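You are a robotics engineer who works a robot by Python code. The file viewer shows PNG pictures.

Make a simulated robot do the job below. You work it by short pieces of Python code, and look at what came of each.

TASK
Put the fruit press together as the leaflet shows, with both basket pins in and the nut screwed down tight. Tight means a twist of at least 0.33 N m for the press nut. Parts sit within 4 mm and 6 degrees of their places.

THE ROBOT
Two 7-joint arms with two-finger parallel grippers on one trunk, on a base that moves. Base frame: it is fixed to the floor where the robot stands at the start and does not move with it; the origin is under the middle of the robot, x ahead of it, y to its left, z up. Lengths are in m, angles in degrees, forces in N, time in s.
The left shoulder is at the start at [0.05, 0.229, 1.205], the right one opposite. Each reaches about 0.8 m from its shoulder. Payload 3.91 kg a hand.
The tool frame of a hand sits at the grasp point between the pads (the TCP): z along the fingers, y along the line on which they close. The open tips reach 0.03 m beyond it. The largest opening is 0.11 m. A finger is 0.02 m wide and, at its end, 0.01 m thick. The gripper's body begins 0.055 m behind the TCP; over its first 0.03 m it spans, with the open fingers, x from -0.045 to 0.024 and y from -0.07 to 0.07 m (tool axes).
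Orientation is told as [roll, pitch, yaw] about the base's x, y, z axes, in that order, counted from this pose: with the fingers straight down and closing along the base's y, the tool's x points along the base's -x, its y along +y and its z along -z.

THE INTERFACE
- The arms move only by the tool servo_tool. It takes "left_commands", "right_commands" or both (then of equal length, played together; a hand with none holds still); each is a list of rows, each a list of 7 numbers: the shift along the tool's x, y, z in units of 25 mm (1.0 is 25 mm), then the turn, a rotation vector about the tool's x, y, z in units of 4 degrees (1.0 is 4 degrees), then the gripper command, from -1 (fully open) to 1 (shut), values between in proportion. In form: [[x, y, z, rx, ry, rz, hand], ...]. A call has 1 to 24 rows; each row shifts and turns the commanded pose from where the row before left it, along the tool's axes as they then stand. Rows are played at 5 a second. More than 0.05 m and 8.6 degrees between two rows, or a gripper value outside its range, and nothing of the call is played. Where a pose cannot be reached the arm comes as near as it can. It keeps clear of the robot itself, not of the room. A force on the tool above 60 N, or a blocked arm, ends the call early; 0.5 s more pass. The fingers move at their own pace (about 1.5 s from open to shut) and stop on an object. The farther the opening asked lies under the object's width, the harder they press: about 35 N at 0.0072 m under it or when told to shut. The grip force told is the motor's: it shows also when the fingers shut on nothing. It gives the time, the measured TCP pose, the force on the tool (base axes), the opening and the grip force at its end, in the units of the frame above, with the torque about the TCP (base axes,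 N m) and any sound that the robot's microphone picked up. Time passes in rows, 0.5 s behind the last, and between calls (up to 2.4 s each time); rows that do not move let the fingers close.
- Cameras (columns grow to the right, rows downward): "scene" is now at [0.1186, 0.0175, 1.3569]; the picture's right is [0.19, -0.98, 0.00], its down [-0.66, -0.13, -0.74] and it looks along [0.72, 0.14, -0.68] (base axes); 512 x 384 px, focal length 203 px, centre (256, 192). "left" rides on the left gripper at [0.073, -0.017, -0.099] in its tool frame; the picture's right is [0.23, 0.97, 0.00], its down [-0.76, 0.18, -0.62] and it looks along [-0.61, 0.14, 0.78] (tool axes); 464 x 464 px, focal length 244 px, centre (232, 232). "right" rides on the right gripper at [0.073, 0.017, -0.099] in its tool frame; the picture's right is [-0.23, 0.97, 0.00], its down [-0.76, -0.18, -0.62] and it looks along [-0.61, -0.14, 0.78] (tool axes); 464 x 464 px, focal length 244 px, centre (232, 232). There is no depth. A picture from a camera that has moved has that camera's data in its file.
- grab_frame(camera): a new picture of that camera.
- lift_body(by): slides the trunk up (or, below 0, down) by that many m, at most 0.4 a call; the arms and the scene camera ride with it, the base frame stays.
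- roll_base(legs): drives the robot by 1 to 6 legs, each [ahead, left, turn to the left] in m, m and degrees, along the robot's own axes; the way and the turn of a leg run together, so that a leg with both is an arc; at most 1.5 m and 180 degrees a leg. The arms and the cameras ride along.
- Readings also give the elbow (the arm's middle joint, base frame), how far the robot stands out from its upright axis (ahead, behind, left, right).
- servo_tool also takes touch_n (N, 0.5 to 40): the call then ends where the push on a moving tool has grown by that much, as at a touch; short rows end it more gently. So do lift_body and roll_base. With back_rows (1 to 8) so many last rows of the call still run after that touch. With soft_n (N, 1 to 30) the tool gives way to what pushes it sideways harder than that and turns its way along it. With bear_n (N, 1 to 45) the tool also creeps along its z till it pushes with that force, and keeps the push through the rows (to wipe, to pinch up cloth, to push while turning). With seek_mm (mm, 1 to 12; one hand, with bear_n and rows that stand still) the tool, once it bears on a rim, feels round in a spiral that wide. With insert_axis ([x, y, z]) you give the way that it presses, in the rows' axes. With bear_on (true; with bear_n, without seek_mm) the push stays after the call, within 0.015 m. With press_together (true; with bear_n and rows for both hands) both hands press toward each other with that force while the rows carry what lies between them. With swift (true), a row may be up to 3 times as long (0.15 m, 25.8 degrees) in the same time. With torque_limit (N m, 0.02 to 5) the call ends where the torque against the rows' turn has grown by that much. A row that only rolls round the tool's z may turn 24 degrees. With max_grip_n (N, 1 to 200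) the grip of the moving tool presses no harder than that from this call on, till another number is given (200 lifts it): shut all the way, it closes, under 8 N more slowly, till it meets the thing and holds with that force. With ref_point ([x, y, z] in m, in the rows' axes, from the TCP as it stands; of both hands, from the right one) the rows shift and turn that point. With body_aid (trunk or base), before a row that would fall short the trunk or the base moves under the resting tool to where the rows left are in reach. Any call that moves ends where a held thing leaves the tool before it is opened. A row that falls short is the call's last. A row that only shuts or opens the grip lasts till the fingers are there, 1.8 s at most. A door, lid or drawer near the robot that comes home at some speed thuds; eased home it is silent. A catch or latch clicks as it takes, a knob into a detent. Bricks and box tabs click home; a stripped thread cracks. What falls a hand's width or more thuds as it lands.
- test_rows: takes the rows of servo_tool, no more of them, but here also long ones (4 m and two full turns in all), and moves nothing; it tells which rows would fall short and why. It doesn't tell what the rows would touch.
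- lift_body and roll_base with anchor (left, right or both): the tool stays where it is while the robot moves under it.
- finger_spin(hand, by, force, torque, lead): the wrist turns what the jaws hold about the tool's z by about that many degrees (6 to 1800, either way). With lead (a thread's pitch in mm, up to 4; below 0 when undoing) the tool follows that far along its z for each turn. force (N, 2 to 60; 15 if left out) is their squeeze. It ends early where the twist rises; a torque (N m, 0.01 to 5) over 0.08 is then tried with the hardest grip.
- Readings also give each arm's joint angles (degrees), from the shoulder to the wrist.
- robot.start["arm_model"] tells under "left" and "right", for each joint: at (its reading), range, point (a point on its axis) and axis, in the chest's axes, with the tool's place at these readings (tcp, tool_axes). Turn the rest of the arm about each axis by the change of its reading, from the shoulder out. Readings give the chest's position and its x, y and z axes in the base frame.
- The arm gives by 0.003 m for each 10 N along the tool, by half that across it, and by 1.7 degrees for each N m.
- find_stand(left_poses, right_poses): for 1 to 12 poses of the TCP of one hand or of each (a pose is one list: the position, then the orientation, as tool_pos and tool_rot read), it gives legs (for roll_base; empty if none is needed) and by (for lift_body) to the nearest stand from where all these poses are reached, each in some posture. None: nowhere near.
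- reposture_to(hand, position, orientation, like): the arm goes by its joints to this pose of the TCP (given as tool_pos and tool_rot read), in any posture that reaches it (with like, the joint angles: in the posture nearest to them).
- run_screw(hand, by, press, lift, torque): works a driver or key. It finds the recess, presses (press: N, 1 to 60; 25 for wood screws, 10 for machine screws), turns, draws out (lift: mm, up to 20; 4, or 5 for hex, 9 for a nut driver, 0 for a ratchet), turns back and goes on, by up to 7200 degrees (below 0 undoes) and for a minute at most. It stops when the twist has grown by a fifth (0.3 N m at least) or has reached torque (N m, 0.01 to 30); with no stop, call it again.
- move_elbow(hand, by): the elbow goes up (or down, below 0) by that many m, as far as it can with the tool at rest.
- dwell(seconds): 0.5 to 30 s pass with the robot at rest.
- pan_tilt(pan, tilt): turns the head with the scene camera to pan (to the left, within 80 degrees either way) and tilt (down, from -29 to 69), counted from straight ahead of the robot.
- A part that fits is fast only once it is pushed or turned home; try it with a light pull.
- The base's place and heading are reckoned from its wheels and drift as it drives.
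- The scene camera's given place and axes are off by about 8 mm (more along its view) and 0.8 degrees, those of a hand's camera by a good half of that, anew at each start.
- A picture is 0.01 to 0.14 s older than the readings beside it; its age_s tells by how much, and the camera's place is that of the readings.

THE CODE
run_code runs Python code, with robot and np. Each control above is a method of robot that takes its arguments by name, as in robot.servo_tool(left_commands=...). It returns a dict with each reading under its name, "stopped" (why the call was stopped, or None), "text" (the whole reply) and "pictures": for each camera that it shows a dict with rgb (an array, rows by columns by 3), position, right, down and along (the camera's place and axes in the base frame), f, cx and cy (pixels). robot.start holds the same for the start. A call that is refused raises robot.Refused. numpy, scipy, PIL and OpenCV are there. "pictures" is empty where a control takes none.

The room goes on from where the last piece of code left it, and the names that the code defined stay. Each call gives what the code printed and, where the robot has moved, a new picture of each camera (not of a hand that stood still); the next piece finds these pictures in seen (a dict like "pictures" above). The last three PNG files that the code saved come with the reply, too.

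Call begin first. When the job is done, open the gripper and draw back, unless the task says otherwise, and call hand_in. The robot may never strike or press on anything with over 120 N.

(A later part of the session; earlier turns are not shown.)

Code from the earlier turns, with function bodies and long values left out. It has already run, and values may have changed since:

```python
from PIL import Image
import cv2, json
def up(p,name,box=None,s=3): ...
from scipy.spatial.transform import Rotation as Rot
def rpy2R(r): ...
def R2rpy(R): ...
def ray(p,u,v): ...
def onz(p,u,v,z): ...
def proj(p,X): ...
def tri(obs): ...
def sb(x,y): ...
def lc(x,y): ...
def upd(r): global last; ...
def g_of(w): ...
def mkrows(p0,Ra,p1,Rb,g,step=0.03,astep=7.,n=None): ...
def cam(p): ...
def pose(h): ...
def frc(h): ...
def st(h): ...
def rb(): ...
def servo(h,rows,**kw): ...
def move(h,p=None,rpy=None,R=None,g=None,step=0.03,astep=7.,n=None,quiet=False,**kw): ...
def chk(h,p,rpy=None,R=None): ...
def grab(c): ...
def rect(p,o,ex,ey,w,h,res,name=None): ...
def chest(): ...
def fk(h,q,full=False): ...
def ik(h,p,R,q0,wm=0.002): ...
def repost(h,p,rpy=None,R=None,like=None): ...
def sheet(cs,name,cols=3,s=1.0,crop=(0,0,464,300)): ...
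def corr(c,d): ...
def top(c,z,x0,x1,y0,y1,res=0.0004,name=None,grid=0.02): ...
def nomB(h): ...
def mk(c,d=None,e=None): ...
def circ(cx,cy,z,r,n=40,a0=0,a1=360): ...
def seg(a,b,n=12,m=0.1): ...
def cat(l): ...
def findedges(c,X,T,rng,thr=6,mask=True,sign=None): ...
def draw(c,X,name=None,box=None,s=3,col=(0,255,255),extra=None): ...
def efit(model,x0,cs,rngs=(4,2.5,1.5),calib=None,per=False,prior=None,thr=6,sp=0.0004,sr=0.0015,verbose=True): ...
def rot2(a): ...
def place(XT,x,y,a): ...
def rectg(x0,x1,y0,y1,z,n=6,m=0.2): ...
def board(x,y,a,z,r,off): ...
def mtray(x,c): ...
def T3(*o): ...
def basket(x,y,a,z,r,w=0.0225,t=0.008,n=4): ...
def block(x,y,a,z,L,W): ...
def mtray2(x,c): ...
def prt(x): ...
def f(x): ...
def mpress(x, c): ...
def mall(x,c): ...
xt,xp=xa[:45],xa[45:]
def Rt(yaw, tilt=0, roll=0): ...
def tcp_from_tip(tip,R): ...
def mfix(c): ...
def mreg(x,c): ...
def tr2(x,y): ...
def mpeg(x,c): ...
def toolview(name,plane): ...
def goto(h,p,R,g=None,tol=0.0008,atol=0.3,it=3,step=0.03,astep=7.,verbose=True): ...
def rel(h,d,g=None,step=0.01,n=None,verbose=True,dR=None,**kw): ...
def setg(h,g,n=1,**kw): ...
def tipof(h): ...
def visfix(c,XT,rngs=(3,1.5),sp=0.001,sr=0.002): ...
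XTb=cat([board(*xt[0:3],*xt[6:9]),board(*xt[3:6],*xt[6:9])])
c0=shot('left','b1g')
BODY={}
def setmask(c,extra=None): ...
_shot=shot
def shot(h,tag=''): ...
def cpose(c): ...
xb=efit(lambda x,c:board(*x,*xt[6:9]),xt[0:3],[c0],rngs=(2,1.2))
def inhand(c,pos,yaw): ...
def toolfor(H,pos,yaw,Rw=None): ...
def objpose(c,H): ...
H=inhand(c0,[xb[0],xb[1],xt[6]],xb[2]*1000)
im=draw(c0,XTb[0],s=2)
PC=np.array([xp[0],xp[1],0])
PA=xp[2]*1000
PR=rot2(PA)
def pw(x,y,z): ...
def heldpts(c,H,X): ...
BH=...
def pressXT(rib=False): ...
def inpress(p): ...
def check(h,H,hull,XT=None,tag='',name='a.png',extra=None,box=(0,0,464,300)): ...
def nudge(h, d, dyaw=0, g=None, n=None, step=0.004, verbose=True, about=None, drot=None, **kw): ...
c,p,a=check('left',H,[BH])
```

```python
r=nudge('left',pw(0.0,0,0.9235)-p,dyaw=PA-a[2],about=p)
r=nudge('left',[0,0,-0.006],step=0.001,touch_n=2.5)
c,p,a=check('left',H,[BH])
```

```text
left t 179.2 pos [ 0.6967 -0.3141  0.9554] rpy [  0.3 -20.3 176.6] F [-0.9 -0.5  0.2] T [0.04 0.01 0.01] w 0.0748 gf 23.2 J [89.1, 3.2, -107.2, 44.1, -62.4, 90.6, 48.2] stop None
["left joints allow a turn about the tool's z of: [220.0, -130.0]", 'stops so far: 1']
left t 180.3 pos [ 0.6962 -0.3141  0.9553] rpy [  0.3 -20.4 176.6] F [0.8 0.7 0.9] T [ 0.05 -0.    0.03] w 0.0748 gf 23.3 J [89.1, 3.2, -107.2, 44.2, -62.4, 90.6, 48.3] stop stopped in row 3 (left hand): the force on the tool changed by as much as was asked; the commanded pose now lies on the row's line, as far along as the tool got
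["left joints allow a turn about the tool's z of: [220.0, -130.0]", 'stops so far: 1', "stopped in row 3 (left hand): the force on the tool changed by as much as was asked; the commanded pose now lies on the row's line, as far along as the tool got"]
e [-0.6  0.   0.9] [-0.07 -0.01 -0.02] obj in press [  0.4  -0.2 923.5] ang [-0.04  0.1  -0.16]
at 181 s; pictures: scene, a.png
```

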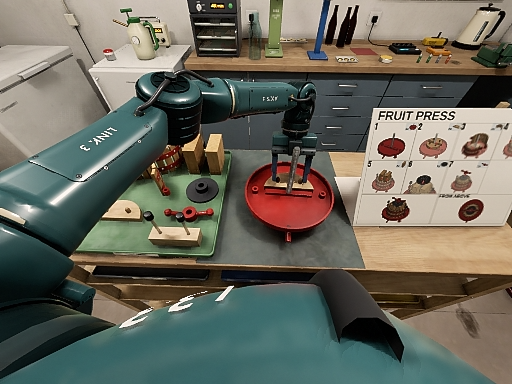

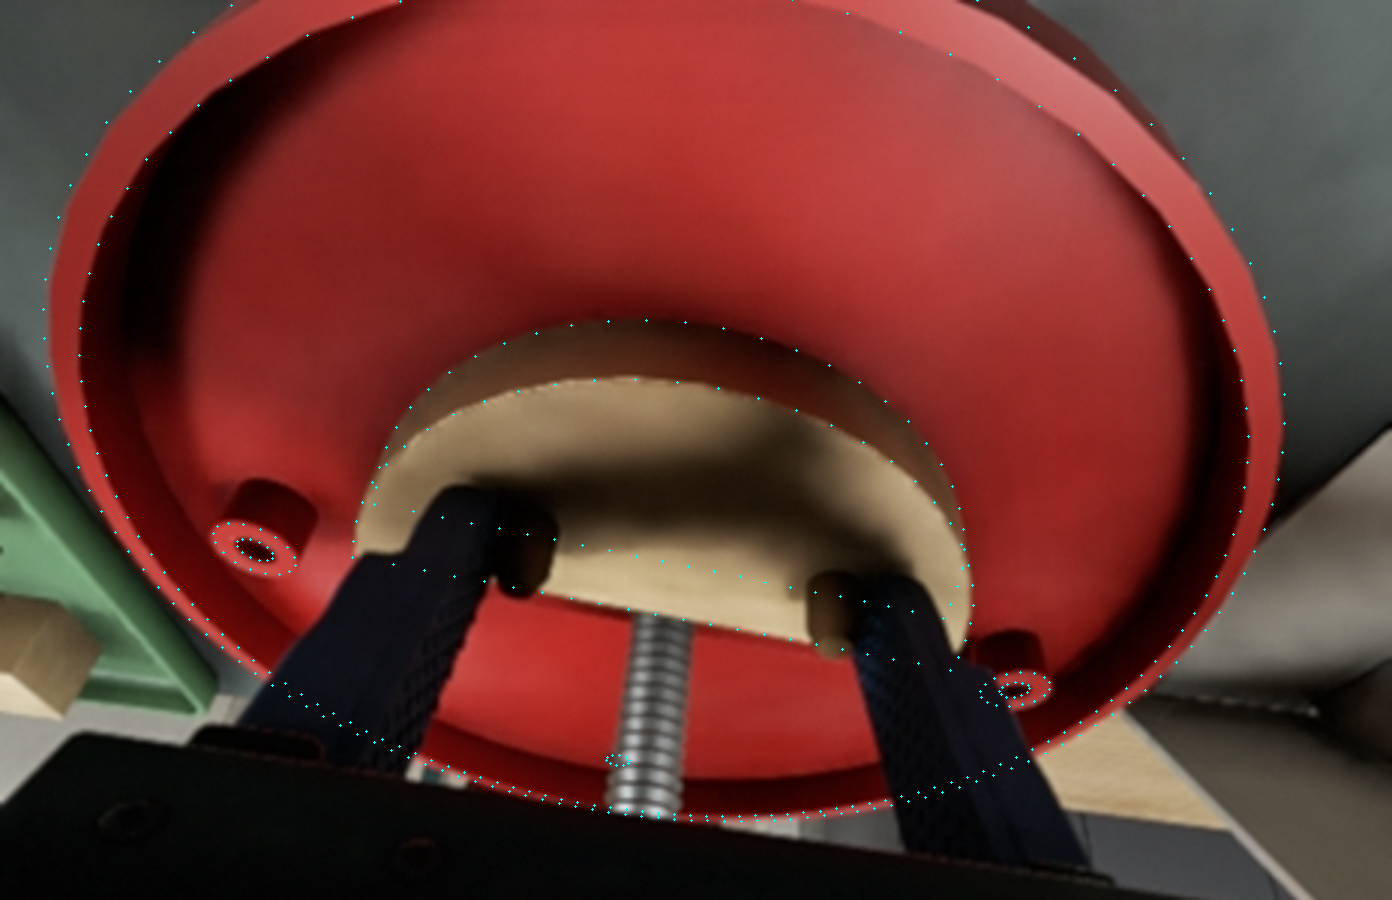

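```python
r=setg('left',g_of(0.09),n=3)
r=nudge('left',[0.008,0,0.03],step=0.008)
c=shot('left','b1done'); visfix(c,pressXT()); 
xb=efit(lambda x,c:board(*x,xt[7],xt[8]),[xp[0],xp[1],xp[2],0.9235],[c],rngs=(2,1.2),prior=[1,1,1,0.0005]); print(inpress([xb[0],xb[1],xb[3]])*1000,xb[2]*1000-PA)
r=nudge('left',[0.02,0,0.06],step=0.02)
r=nudge('left',[0.0,0.16,0.02],step=0.03)
Rb=Rt(179.5,20)
peg2=np.array([xt[3]+0.0315,xt[4],0.8827])
r=goto('left',tcp_from_tip([.60,.05,1.04],Rb),Rb,it=0)
r=goto('left',tcp_from_tip(peg2+[-0.0015,0,0.12],Rb),Rb,it=0)
r=goto('left',tcp_from_tip(peg2+[-0.0015,0,0.035],Rb),Rb,it=1)
c=shot('left','b2'); XT2=board(*xt[3:6],*xt[6:9]); 
visfix(c,cat([XT2,basket(*xt[20:23],*xt[26:30])]),rngs=(5,3,1.5)); print('vis tip - peg',(cpose(c)[0]+0.03*cpose(c)[1][:,2]-peg2)*1000)
draw(c,cat([XT2,basket(*xt[20:23],*xt[26:30])])[0],'a.png',s=3);
```

```text
left t 181.7 pos [ 0.6958 -0.314   0.9555] rpy [  0.3 -20.4 176.6] F [-0.6  0.2 -0.1] T [0.   0.03 0.01] w 0.0897 gf 0.1 J [89.1, 3.4, -107.2, 44.7, -62.4, 90.4, 48.6] stop None
left t 182.9 pos [ 0.7044 -0.3148  0.9869] rpy [  0.3 -20.4 176.6] F [ 0.2 -0.6  0.2] T [-0.01  0.01 -0.01] w 0.0897 gf 0.1 J [91.7, 2.6, -106.0, 42.2, -61.5, 94.1, 47.7] stop None
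["left joints allow a turn about the tool's z of: [220.0, -130.0]", 'stops so far: 1']
rng 2 n 46 med 0.143 inl 1.0
rng 1.2 n 45 med 0.146 inl 1.0
[  0.6311   0.1062 923.422 ] -0.11400486226730022
left t 184.7 pos [ 0.7232 -0.3178  1.0457] rpy [  0.3 -20.4 176.6] F [-0.3  0.2  0.7] T [0.01 0.01 0.02] w 0.0897 gf 0.1 J [95.4, -3.2, -104.5, 28.0, -60.7, 103.0, 41.7] stop None
["left joints allow a turn about the tool's z of: [210.0, -130.0]", 'stops so far: 1']
left t 186.3 pos [ 0.7238 -0.154   1.0647] rpy [  0.3 -20.3 176.6] F [ 0.4  1.  -0.1] T [-0.    0.02  0.  ] w 0.0897 gf 0.1 J [101.4, 29.2, -104.6, 63.9, -62.8, 100.8, 44.1] stop None
["left joints allow a turn about the tool's z of: [220.0, -140.0]", 'stops so far: 1']
left t 188.3 pos [0.6105 0.0477 1.0701] rpy [  0.3 -19.8 179.6] F [0.5 0.1 0.2] T [ 0.    0.   -0.01] w 0.0897 gf 0.1 J [110.5, 72.3, -107.3, 102.6, -69.6, 105.2, 44.6] stop None
  err mm [ 0.3 -2.2  1.9] []
left t 189.8 pos [0.6025 0.1591 1.0291] rpy [ -0.3 -20.  179.5] F [ 0.5 -0.9 -0.4] T [0.02 0.01 0.  ] w 0.0897 gf 0.0 J [106.6, 84.7, -107.8, 96.7, -80.4, 106.8, 25.8] stop None
  err mm [-3.  -2.4 -1.8] []
left t 191.7 pos [0.6052 0.162  0.946 ] rpy [  0.2 -19.9 179.8] F [0.3 0.5 0.6] T [-0.01  0.06 -0.03] w 0.0897 gf 0.1 J [96.1, 82.5, -111.8, 93.5, -82.0, 92.5, 23.2] stop None
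  err mm [-0.3  0.5  0.1] []
vis tip - peg [-2.4855  0.6504 35.9931]
at 192 s; pictures: scene, left, a.png
```

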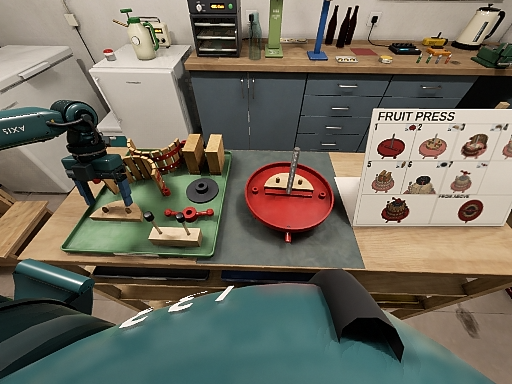

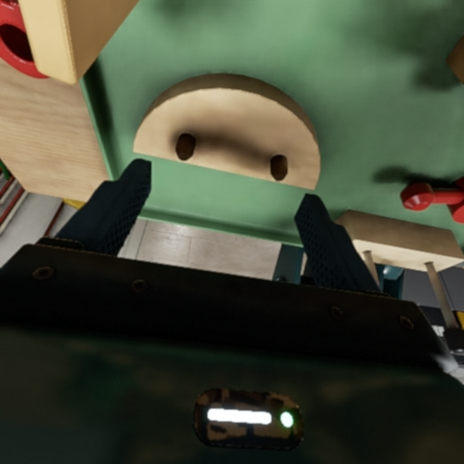

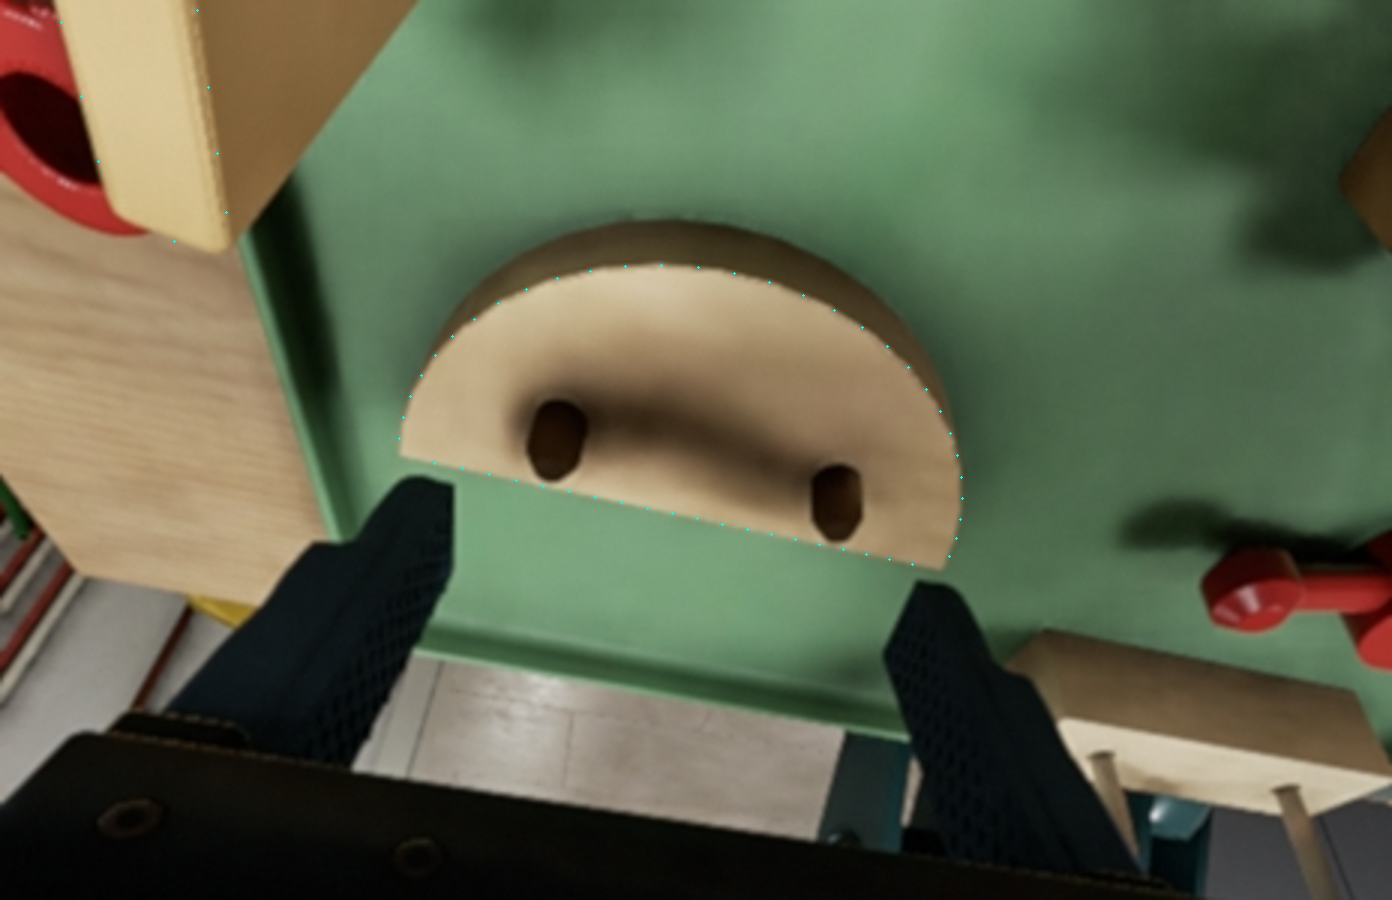

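```python
r=nudge('left',[0.001,-0.0006,-0.026],step=0.009)
r=nudge('left',[0,0,-0.010],step=0.002,touch_n=2.5); print(tipof('left'))
r=nudge('left',[0,0,0.001],n=1)
r=setg('left',1.0,max_grip_n=25)
c0=shot('left','b2g'); XTa=cat([XT2,basket(*xt[20:23],*xt[26:30]),block(*xt[39:45])]); visfix(c0,XT2,rngs=(5,3,1.5)); print(c0['e'][:3]*1000,np.degrees(c0['e'][3:]))
H=inhand(c0,[xt[3],xt[4],xt[6]],xt[5]*1000); print(H)
r=nudge('left',[0,0,0.03],step=0.006)
c=shot('left','b2g'); st('left')
Image.fromarray(np.vstack([draw(c0,XT2[0],s=4,box=(90,80,370,250)),draw(c,heldpts(c,H,BH),s=4,box=(90,80,370,250))])).save('a.png')
```

```text
left t 193.3 pos [0.6056 0.1612 0.9215] rpy [  0.2 -19.9 179.7] F [-0.1  0.7 -0.1] T [ 0.04 -0.01  0.01] w 0.0897 gf 0.1 J [92.9, 81.0, -112.9, 92.2, -82.0, 88.2, 22.9] stop None
["left joints allow a turn about the tool's z of: [190.0, -150.0]", 'stops so far: 1']
left t 195.0 pos [0.6054 0.1606 0.9145] rpy [  0.3 -20.  179.7] F [0.7 0.5 0.6] T [0.01 0.05 0.01] w 0.0897 gf 0.0 J [91.9, 80.5, -113.1, 91.7, -82.0, 87.0, 22.7] stop stopped in row 6 (left hand): the force on the tool changed by as much as was asked; the commanded pose now lies on the row's line, as far along as the tool got
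["left joints allow a turn about the tool's z of: [190.0, -150.0]", 'stops so far: 1', "stopped in row 6 (left hand): the force on the tool changed by as much as was asked; the commanded pose now lies on the row's line, as far along as the tool got"]
[0.5952 0.1605 0.8863]
left t 195.5 pos [0.606  0.1609 0.9159] rpy [  0.3 -20.  179.7] F [-0.3  0.  -0.8] T [ 0.01 -0.02  0.01] w 0.0897 gf 0.1 J [92.0, 80.6, -113.0, 91.7, -82.0, 87.2, 22.7] stop None
["left joints allow a turn about the tool's z of: [190.0, -150.0]", 'stops so far: 1']
left t 196.9 pos [0.606  0.1609 0.916 ] rpy [  0.3 -20.  179.7] F [ 0.2  0.2 -0.2] T [-0.01  0.01  0.04] w 0.0748 gf 20.6 J [92.0, 80.6, -113.0, 91.8, -82.0, 87.2, 22.7] stop None
[-1.2447  0.597   0.0468] [ 0.0145 -0.0346 -0.0022]
(array([-0.0258, -0.0001,  0.0448]), array([[ 0.9399,  0.0027, -0.3415],
       [ 0.0046, -1.    ,  0.0047],
       [-0.3414, -0.006 , -0.9399]]))
left t 199.0 pos [0.6049 0.161  0.9467] rpy [  0.2 -19.9 179.8] F [ 0.3 -0.3 -1.4] T [ 0.    0.   -0.01] w 0.0748 gf 20.4 J [94.7, 82.5, -110.3, 93.7, -82.1, 92.6, 23.5] stop None
["left joints allow a turn about the tool's z of: [190.0, -140.0]", 'stops so far: 1']
left t 199.5 pos [0.6051 0.1609 0.9466] rpy [  0.1 -20.  179.8] F [-0.5 -0.1 -0.3] T [-0.01 -0.01 -0.03] w 0.0748 gf 20.9 J [94.7, 82.4, -110.3, 93.6, -82.1, 92.6, 23.5] stop None
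at 199 s; pictures: scene, left, a.png
```

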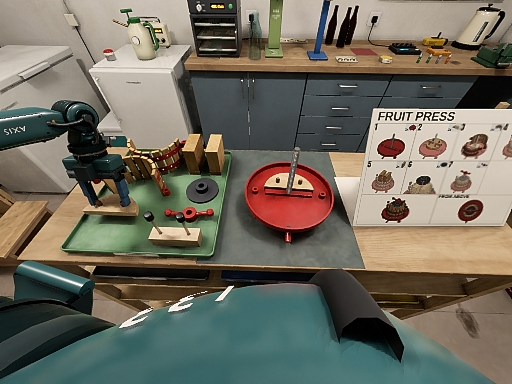

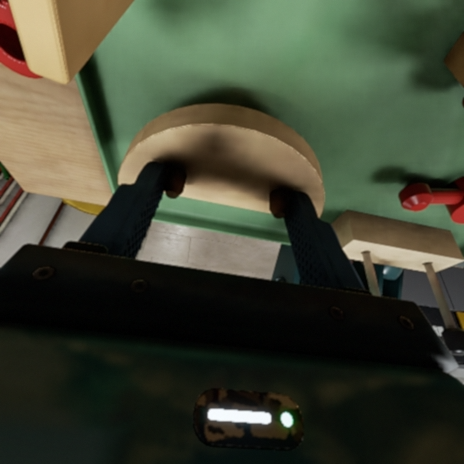

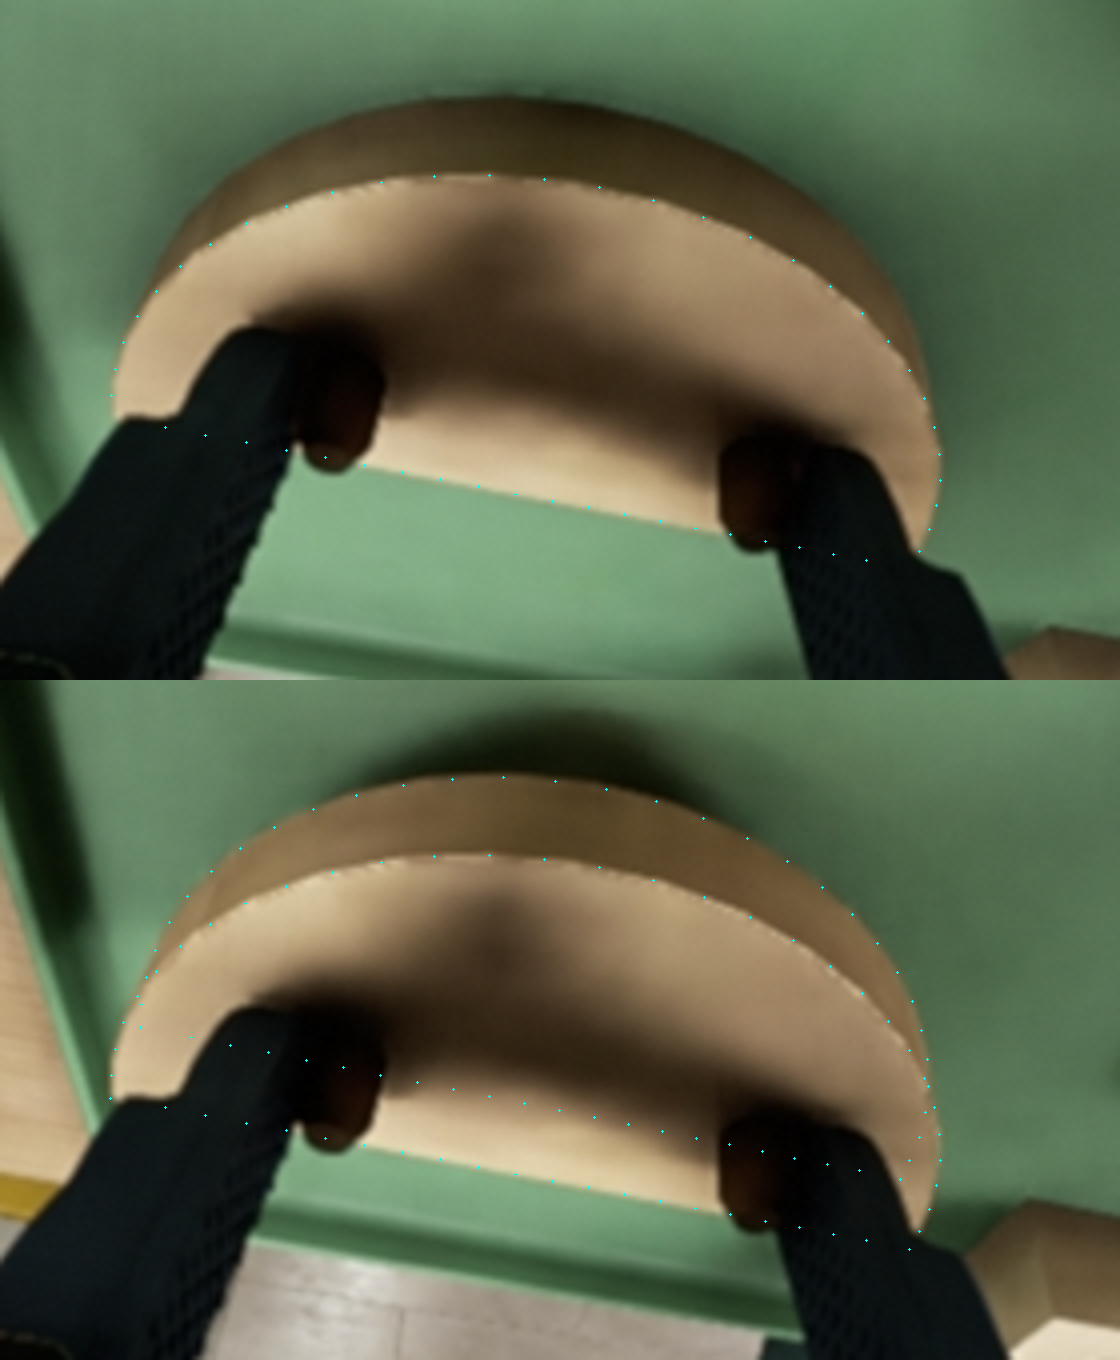

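```python
r=goto('left',*toolfor(H,[.565,.16,1.03],0),it=0,step=0.02)
r=goto('left',*toolfor(H,[.64,-.02,1.04],-90),it=0,step=0.025,astep=6)
r=goto('left',*toolfor(H,pw(-0.025,0.15,1.03),PA-180),it=0,step=0.025,astep=6)
r=goto('left',*toolfor(H,pw(-0.025,0.0,1.00),PA-180),it=0,step=0.015)
r=goto('left',*toolfor(H,pw(-0.008,0.0,0.945),PA-180),it=1,step=0.01)
XTp=cat([pressXT(),board(*xb[:3],xb[3],xt[7],xt[8])])
c,p,a=check('left',H,[BH])
```

```text
left t 201.0 pos [0.6063 0.1583 1.0633] rpy [  0.  -20.  179.8] F [-0.4  0.1 -1.5] T [-0.   -0.01  0.02] w 0.0748 gf 20.3 J [103.7, 83.9, -99.0, 95.5, -79.1, 112.4, 27.0] stop None
  err mm [ 1.8 -1.9 -0. ] []
left t 204.5 pos [ 0.641  -0.0582  1.0737] rpy [  0.3 -19.8  90.4] F [ 0.6 -0.4 -1.1] T [-0.03 -0.02  0.04] w 0.0748 gf 20.4 J [106.4, 50.3, -102.8, 108.4, -86.4, 105.5, -20.0] stop None
  err mm [0.8 1.4 0.4] []
left t 208.2 pos [ 0.5987 -0.1577  1.0653] rpy [  0.5 -19.9  -3.5] F [-0.4  0.1 -1.8] T [ 0.01 -0.04 -0.01] w 0.0748 gf 20.3 J [105.8, 48.5, -99.9, 128.8, -100.5, 85.5, -89.3] stop None
  err mm [-0.8  0.4  2. ] []
left t 210.9 pos [ 0.5915 -0.3096  1.0315] rpy [ -0.1 -20.   -3.1] F [ 0.2 -0.6 -0.3] T [-0.01  0.02  0.  ] w 0.0748 gf 20.5 J [100.5, 18.1, -99.8, 109.3, -102.3, 84.7, -77.3] stop None
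  err mm [ 1.1 -1.9 -1.8] []
left t 213.7 pos [ 0.6086 -0.307   0.9787] rpy [  0.1 -20.4  -3.1] F [ 0.3  0.2 -0.6] T [-0.01  0.03  0.  ] w 0.0748 gf 20.4 J [95.2, 17.9, -104.5, 106.4, -109.3, 80.0, -77.6] stop None
  err mm [1.2 1.7 0.4] []
e [0.1 0.1 0.3] [-0.02  0.   -0.04] obj in press [ -6.8   1.9 945.9] ang [  0.29   0.34 180.07]
at 214 s; pictures: scene, left, a.png
```

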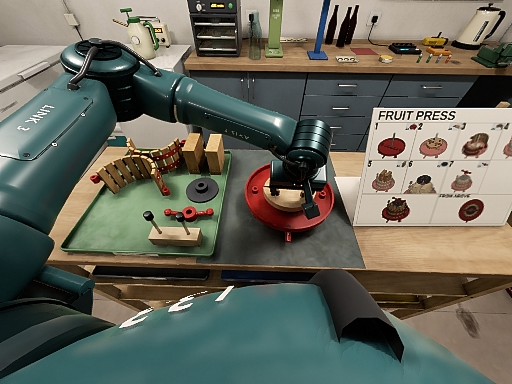

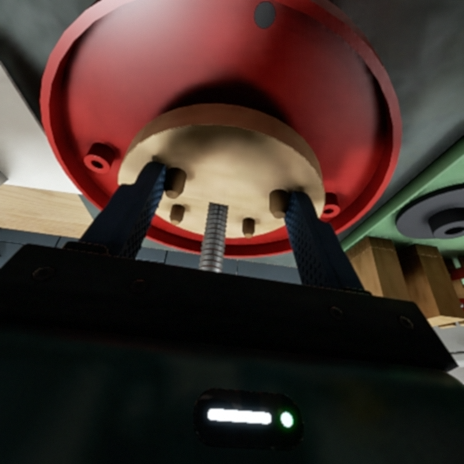

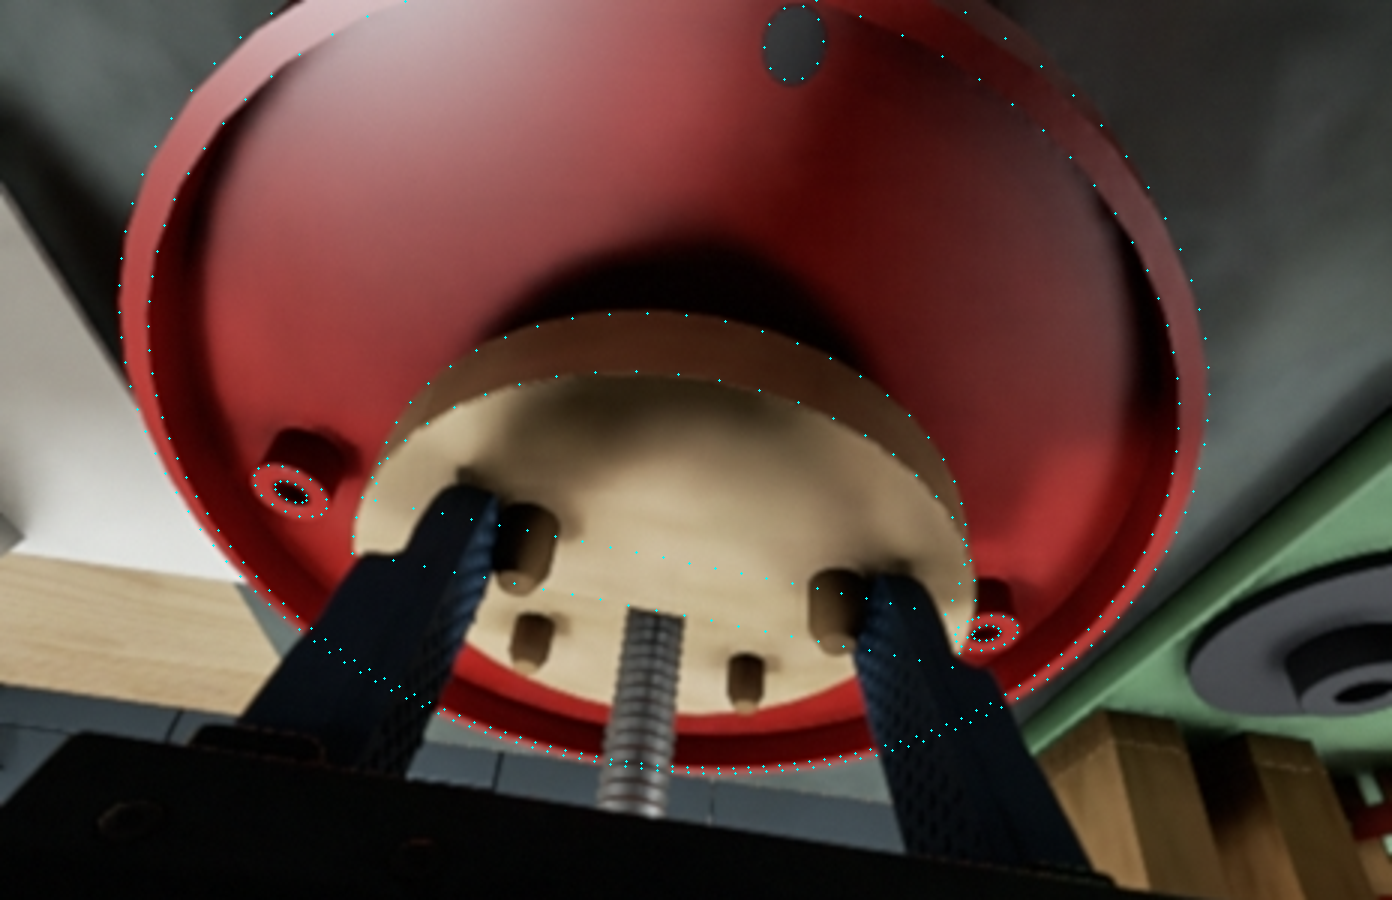

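```python
def wrap(a): return (a+180)%360-180
def fixto(h,p,a,tp,tyaw,level=True,**kw):
    Ro=Rot.from_euler('xyz',a,degrees=True).as_matrix()
    dR=rot2(tyaw)@Ro.T if level else rot2(wrap(tyaw-a[2]))
    return nudge(h,np.array(tp)-p,drot=Rot.from_matrix(dR).as_euler('xyz',degrees=True),about=p,**kw)
r=fixto('left',p,a,pw(-0.001,0,0.927),PA-180,verbose=False)
c,p,a=check('left',H,[BH])
r=fixto('left',p,a,pw(0.0,0,0.925),PA-180,verbose=False)
r=nudge('left',[0,0,-0.005],step=0.001,touch_n=2.5)
c,p,a=check('left',H,[BH])
```

```text
e [-0.6  0.1  0.8] [0.   0.01 0.02] obj in press [ -0.7  -0.2 925.7] ang [ -0.3    0.32 180.14]
left t 218.1 pos [ 0.6134 -0.3099  0.9558] rpy [  0.2 -19.8  -3.1] F [ 0.1 -0.1  0.1] T [-0.02 -0.01 -0.03] w 0.0748 gf 20.1 J [92.8, 17.1, -106.1, 103.9, -111.2, 78.0, -78.3] stop stopped in row 6 (left hand): the force on the tool changed by as much as was asked; the commanded pose now lies on the row's line, as far along as the tool got
["left joints allow a turn about the tool's z of: [100.0, -280.0]", 'stops so far: 1', "stopped in row 6 (left hand): the force on the tool changed by as much as was asked; the commanded pose now lies on the row's line, as far along as the tool got"]
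e [0.1 0.4 0.3] [-0.03 -0.07  0.  ] obj in press [ -2.   -0.3 922.7] ang [  0.11  -0.1  180.19]
at 219 s; pictures: scene, left, a.png
```

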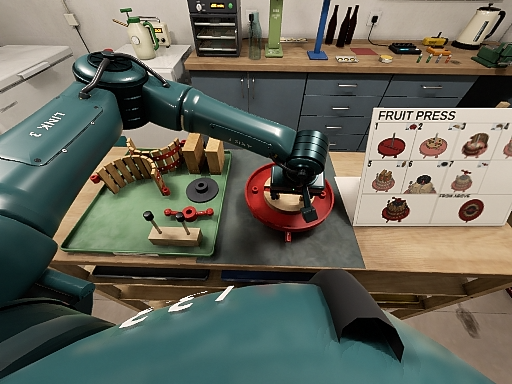

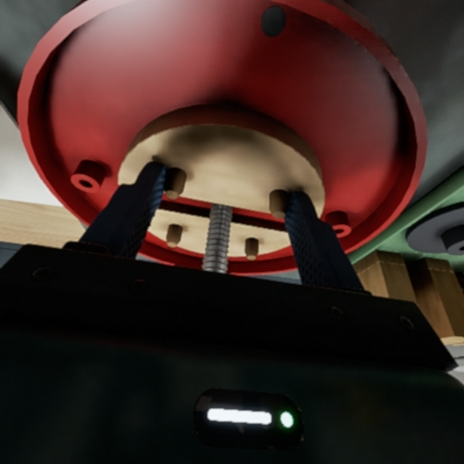

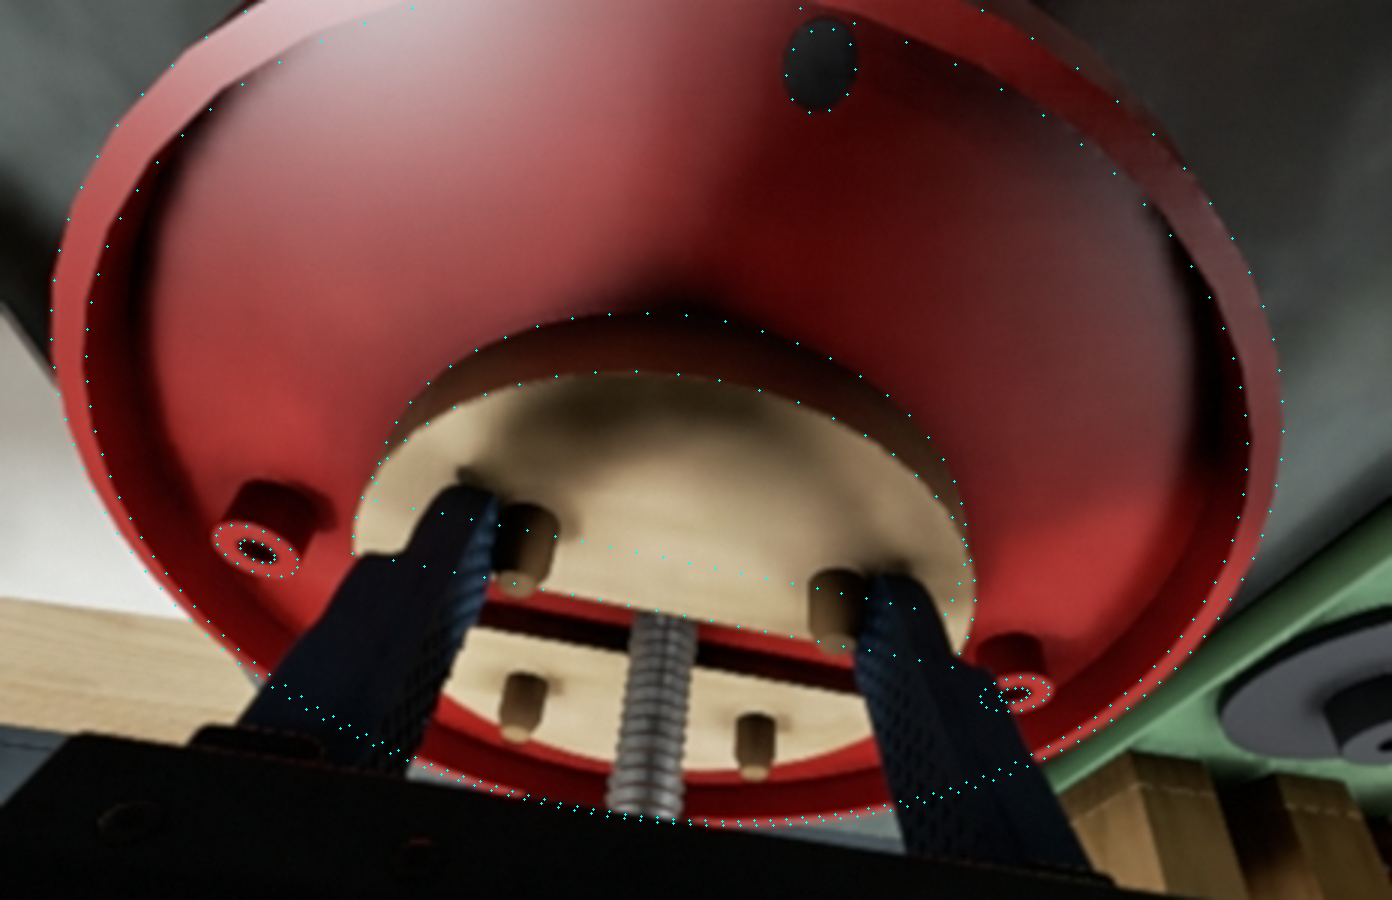

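```python
r=nudge('left',PR@np.array([0.002,0.0003,0.0004]),n=2)
c,p,a=check('left',H,[BH])
```

```text
left t 219.4 pos [ 0.6159 -0.3091  0.9561] rpy [  0.2 -19.8  -3.3] F [ 0.1  0.5 -0.5] T [ 0.04  0.05 -0.01] w 0.0748 gf 21.1 J [92.8, 17.3, -106.0, 103.5, -111.0, 77.8, -78.9] stop None
["left joints allow a turn about the tool's z of: [90.0, -280.0]", 'stops so far: 1']
e [0.3 0.4 0.7] [-0.04 -0.08 -0.03] obj in press [  0.8   0.6 923.2] ang [  0.11  -0.09 180.15]
at 220 s; pictures: scene, a.png
```

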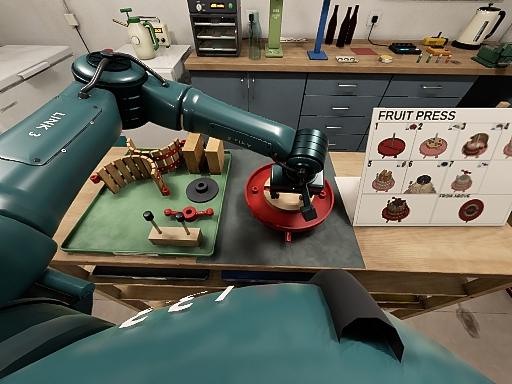

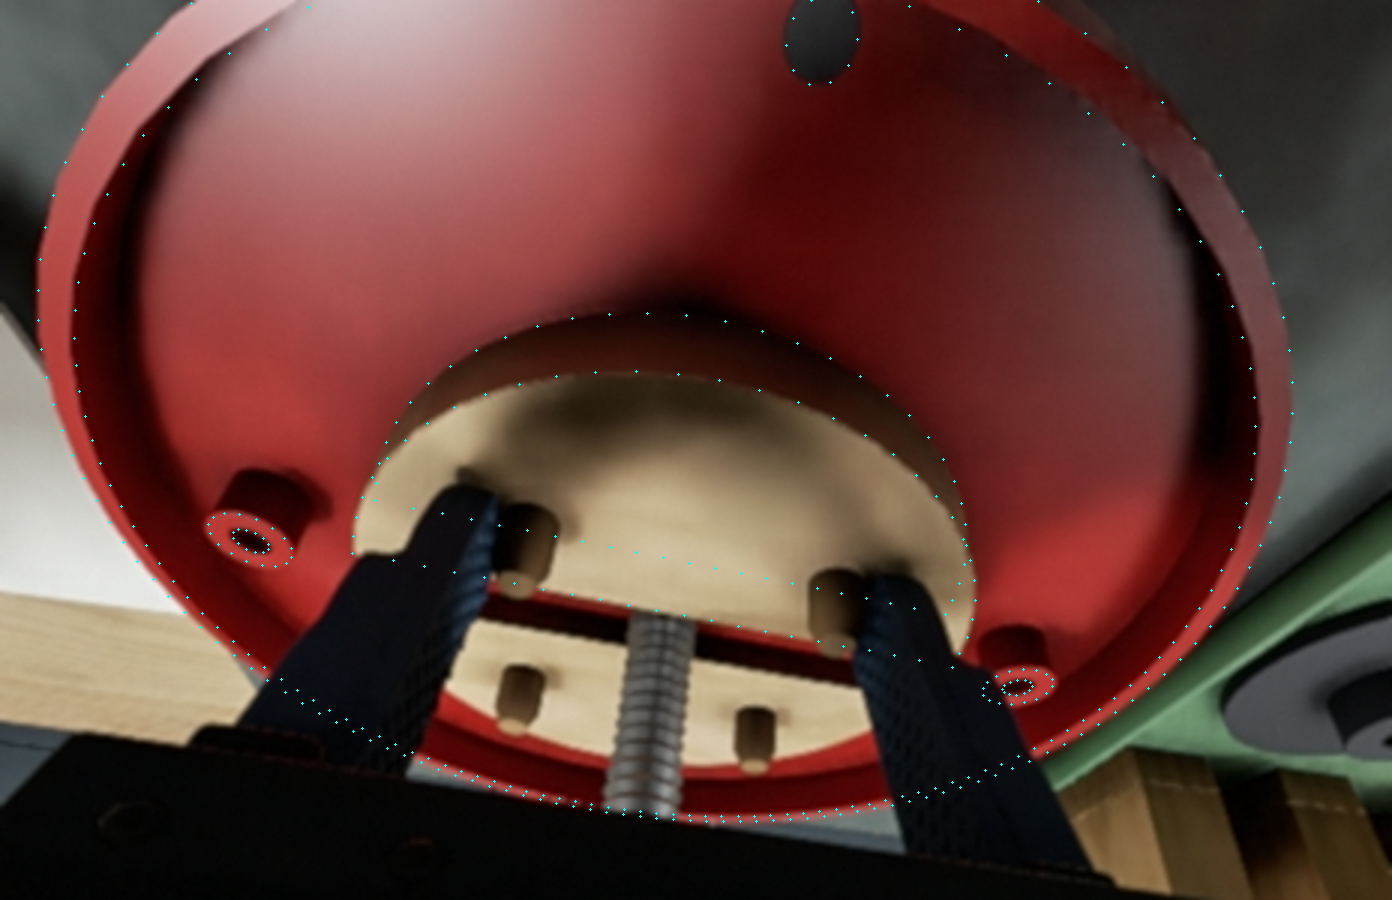

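```python
r=nudge('left',PR@np.array([-0.0006,-0.0005,-0.0002]),n=1)
c,p,a=check('left',H,[BH])
r=setg('left',g_of(0.09),n=3)
r=nudge('left',[-0.008,0,0.03],step=0.008,verbose=False)
r=nudge('left',[-0.03,0,0.06],step=0.02,verbose=False)
r=goto('left',[.57,-.28,1.14],Rt(0,10),it=0)
r=goto('left',[.65,-.29,1.14],Rt(10,0),it=0); cA=shot('left','boards')
r=goto('left',[.65,-.34,1.14],Rt(100,0),it=0); cB=shot('left','boards')
def mboards(x,c): return cat([board(x[0],x[1],x[2],x[6],xt[7],xt[8]),board(x[3],x[4],x[5],x[6],xt[7],xt[8]),pressXT()])
xB=efit(mboards,[xp[0],xp[1],xp[2],xp[0],xp[1],xp[2]+.18,.923],[cA,cB],rngs=(3,2,1.2),per=True,sp=0.001)
for o in(0,3): print(inpress([xB[o],xB[o+1],xB[6]])*1000,xB[o+2]*1000-PA)
top(cA,0.923,0.52,0.79,-0.45,-0.17,res=0.0003,name='a.png');
```

```text
left t 220.2 pos [ 0.6159 -0.3092  0.9559] rpy [  0.2 -19.8  -3.1] F [-0.4 -0.   0. ] T [ 0.04 -0.01 -0.01] w 0.0748 gf 19.9 J [92.8, 17.3, -106.0, 103.5, -111.1, 77.9, -78.8] stop None
["left joints allow a turn about the tool's z of: [90.0, -280.0]", 'stops so far: 1']
e [0.3 0.5 0.7] [-0.02 -0.07 -0.02] obj in press [  0.7   0.5 923.2] ang [  0.1   -0.1  180.16]
left t 221.7 pos [ 0.6159 -0.3093  0.9559] rpy [  0.2 -19.8  -3.1] F [-0.6  0.4  0.2] T [-0.    0.02  0.02] w 0.09 gf 0.2 J [92.8, 17.3, -106.0, 103.5, -111.1, 77.9, -78.9] stop None
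left t 225.5 pos [ 0.5711 -0.2796  1.1393] rpy [  0.2 -10.    0.2] F [1.  0.3 0.5] T [0.   0.   0.01] w 0.09 gf 0.1 J [108.1, 23.3, -87.3, 107.4, -80.9, 96.0, -82.0] stop None
  err mm [ 1.1  0.4 -0.7] []
left t 226.5 pos [ 0.651  -0.2932  1.1396] rpy [-0.1  0.5  9.6] F [ 0.3 -0.   0.8] T [ 0.01 -0.03  0.  ] w 0.09 gf 0.1 J [104.1, 19.0, -87.5, 82.1, -77.1, 98.7, -92.5] stop None
  err mm [ 1.  -3.2 -0.4] []
left t 229.9 pos [ 0.6486 -0.3378  1.1423] rpy [  0.2   0.1 100.4] F [-0.1  0.3  0.4] T [-0.   -0.01  0.01] w 0.09 gf 0.0 J [109.2, 10.6, -95.0, 73.9, -71.3, 93.9, -2.9] stop None
  err mm [-1.4  2.2  2.3] []
rng 3 n 707 med 0.167 inl 0.99
rng 2 n 706 med 0.159 inl 0.99
rng 1.2 n 703 med 0.157 inl 1.0
[ -0.0216   0.0941 923.0434] -0.12921752571667477
[  1.2194   0.3988 923.0434] 179.82705169050692
at 230 s; pictures: scene, left, a.png
```

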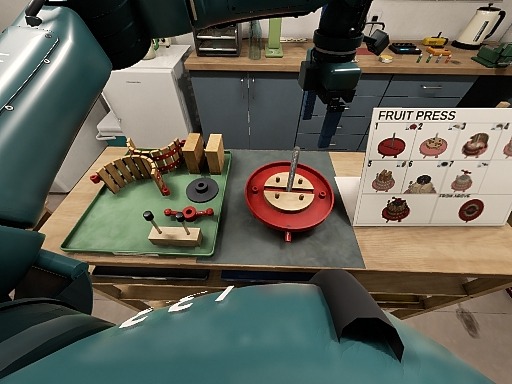

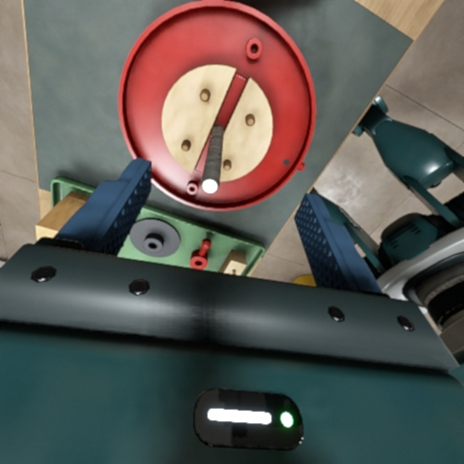

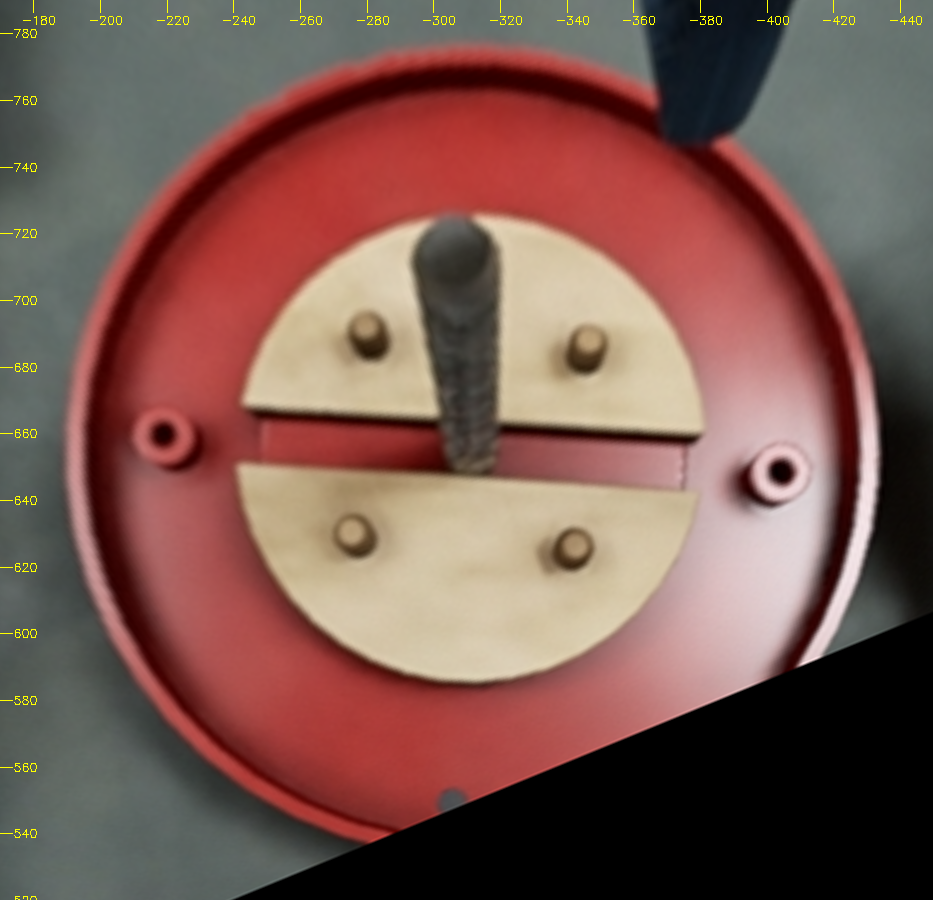

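```python
XTA=basket(*xt[20:23],*xt[26:30]); XTB=basket(*xt[23:26],*xt[26:30])
angA=xt[22]*1000+20; stA=np.array([xt[20],xt[21],0])+rot2(angA)@np.array([xt[27],0,0])+[0,0,xt[26]]
Ra=Rt(angA+90)
r=goto('left',[.68,-.10,1.14],Ra,it=0,g=g_of(0.02))
r=goto('left',stA+[0,0,0.12],Ra,it=0)
r=goto('left',stA+[0,0,0.045],Ra,it=1)
c=shot('left','A'); XT=cat([XTA,XTB]); visfix(c,XT,rngs=(5,3,1.5)); p,R=cpose(c); print('tip-stave',Ra.T@(p+0.03*R[:,2]-stA)*1000,R2rpy(R),angA+90,c['e'][:3]*1000)
draw(c,XT[0],'a.png',s=3);
```

```text
left t 232.6 pos [ 0.6796 -0.1027  1.1432] rpy [ -0.1  -0.1 109.7] F [ 0.3  1.3 -0.6] T [-0.02 -0.01  0.02] w 0.0196 gf 0.0 J [112.2, 48.7, -97.2, 96.0, -74.6, 98.0, -9.4] stop None
  err mm [-0.4 -2.7  3.2] []
left t 235.1 pos [0.7355 0.1648 1.0755] rpy [ -0.1   0.  109.7] F [-0.3  0.7  0.6] T [0.01 0.01 0.02] w 0.0196 gf 0.1 J [108.5, 71.8, -103.4, 76.1, -85.5, 95.5, -52.9] stop None
  err mm [-1.1  1.3 -3.9] []
left t 237.3 pos [0.7367 0.1653 1.0041] rpy [ -0.1  -0.1 109.7] F [0.7 0.1 0.4] T [0.   0.   0.02] w 0.0196 gf 0.0 J [100.5, 72.2, -106.3, 77.2, -85.6, 84.6, -52.5] stop None
  err mm [ 0.   1.8 -0.3] []
tip-stave [ -1.2972   0.2014 -14.3387] [ -0.1044  -0.1199 109.6896] 109.67794383537223 [-0.5512 -0.7123 -0.3222]
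at 238 s; pictures: scene, left, a.png
```

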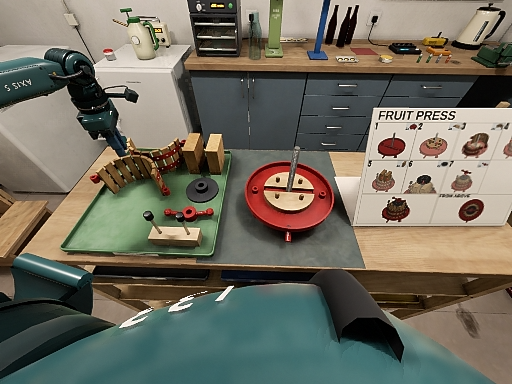

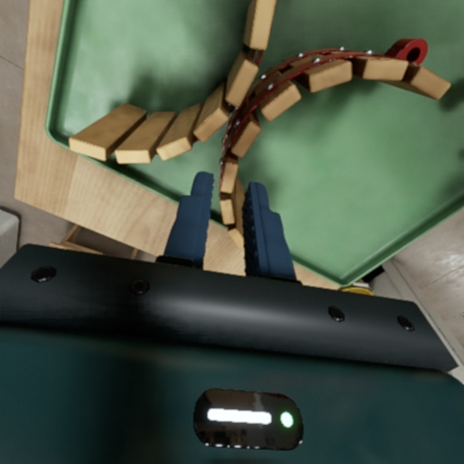

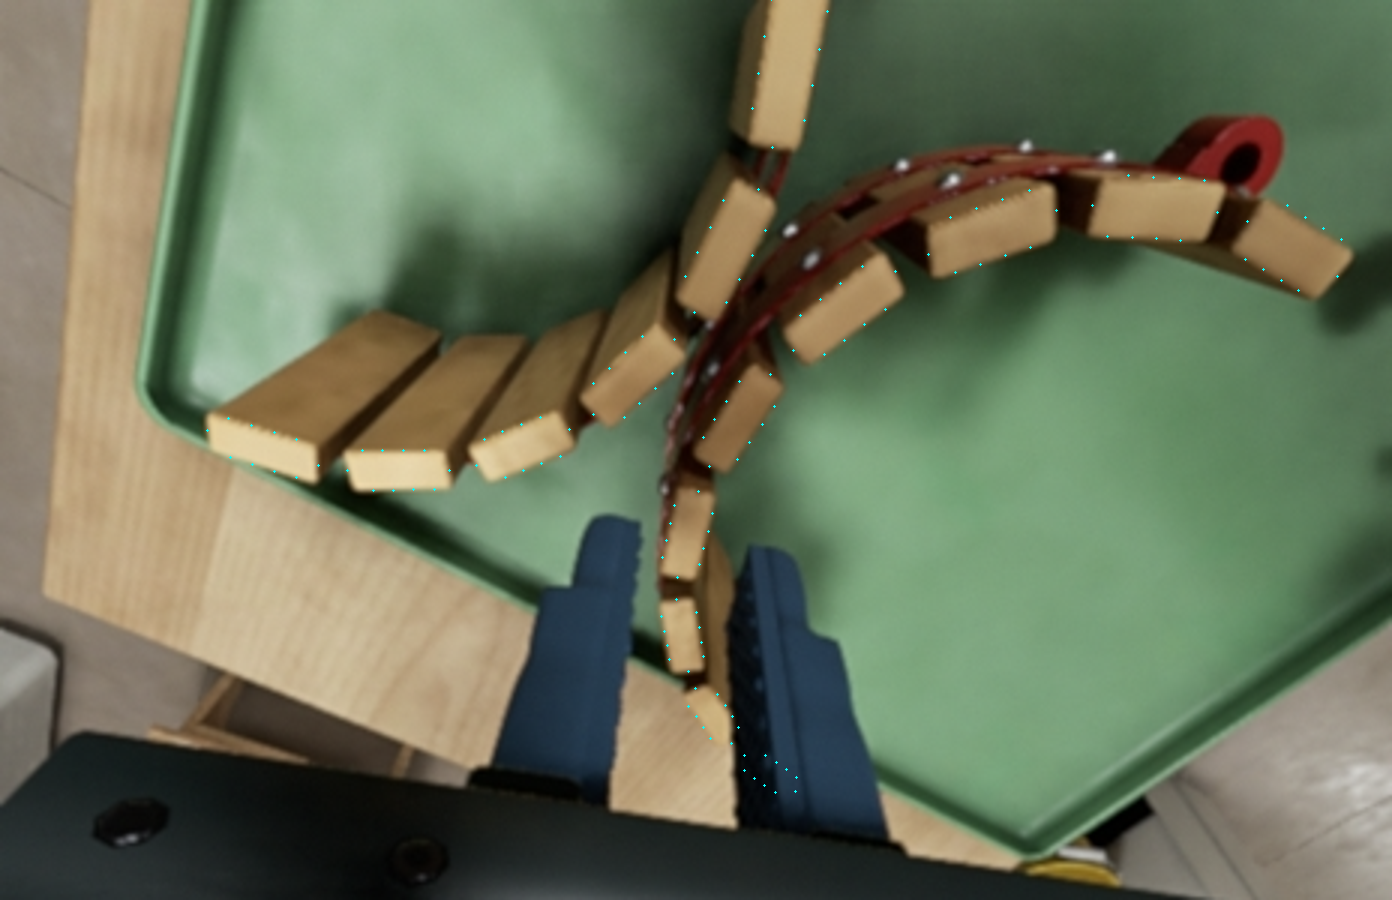

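```python
r=nudge('left',[0,0,-0.030],step=0.005,touch_n=3)
c=shot('left','A'); visfix(c,XT,rngs=(5,3,1.5)); p,R=cpose(c); print('tip-stave',Ra.T@(p+0.03*R[:,2]-stA)*1000)
r=setg('left',1.0,max_grip_n=35)
c0=shot('left','Ag'); st('left'); visfix(c0,XTB,rngs=(5,3,1.5))
xA=efit(lambda x,c:basket(*x,*xt[26:30]),xt[20:23],[c0],rngs=(3,1.5)); print(xA,xt[20:23])
draw(c0,cat([XTB,basket(*xA,*xt[26:30])])[0],'a.png',s=3);
```

```text
left t 239.6 pos [0.7365 0.1665 0.9735] rpy [ -0.   -0.1 109.7] F [-0.2 -0.1 -0.6] T [ 0.01 -0.03 -0.01] w 0.0196 gf 0.1 J [96.8, 71.8, -107.0, 76.2, -85.5, 80.4, -53.1] stop None
["left joints allow a turn about the tool's z of: [110.0, -220.0]", 'stops so far: 1']
tip-stave [-2.7671 -1.2011 14.6692]
left t 240.7 pos [0.7366 0.1664 0.974 ] rpy [ -0.1  -0.1 109.7] F [-0.5 -1.   0.3] T [-0.01  0.   -0.02] w 0.008 gf 35.0 J [96.9, 71.8, -106.9, 76.2, -85.5, 80.4, -53.1] stop None
left t 241.2 pos [0.7366 0.1664 0.974 ] rpy [ -0.1  -0.1 109.7] F [ 0.6  0.7 -1.2] T [-0.03  0.02 -0.02] w 0.008 gf 35.0 J [96.9, 71.8, -106.9, 76.2, -85.5, 80.4, -53.1] stop None
rng 3 n 38 med 0.257 inl 0.92
rng 1.5 n 38 med 0.229 inl 0.95
[ 0.6661  0.1381 -0.0003] [ 0.6649  0.1378 -0.0003]
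at 241 s; pictures: scene, left, a.png
```

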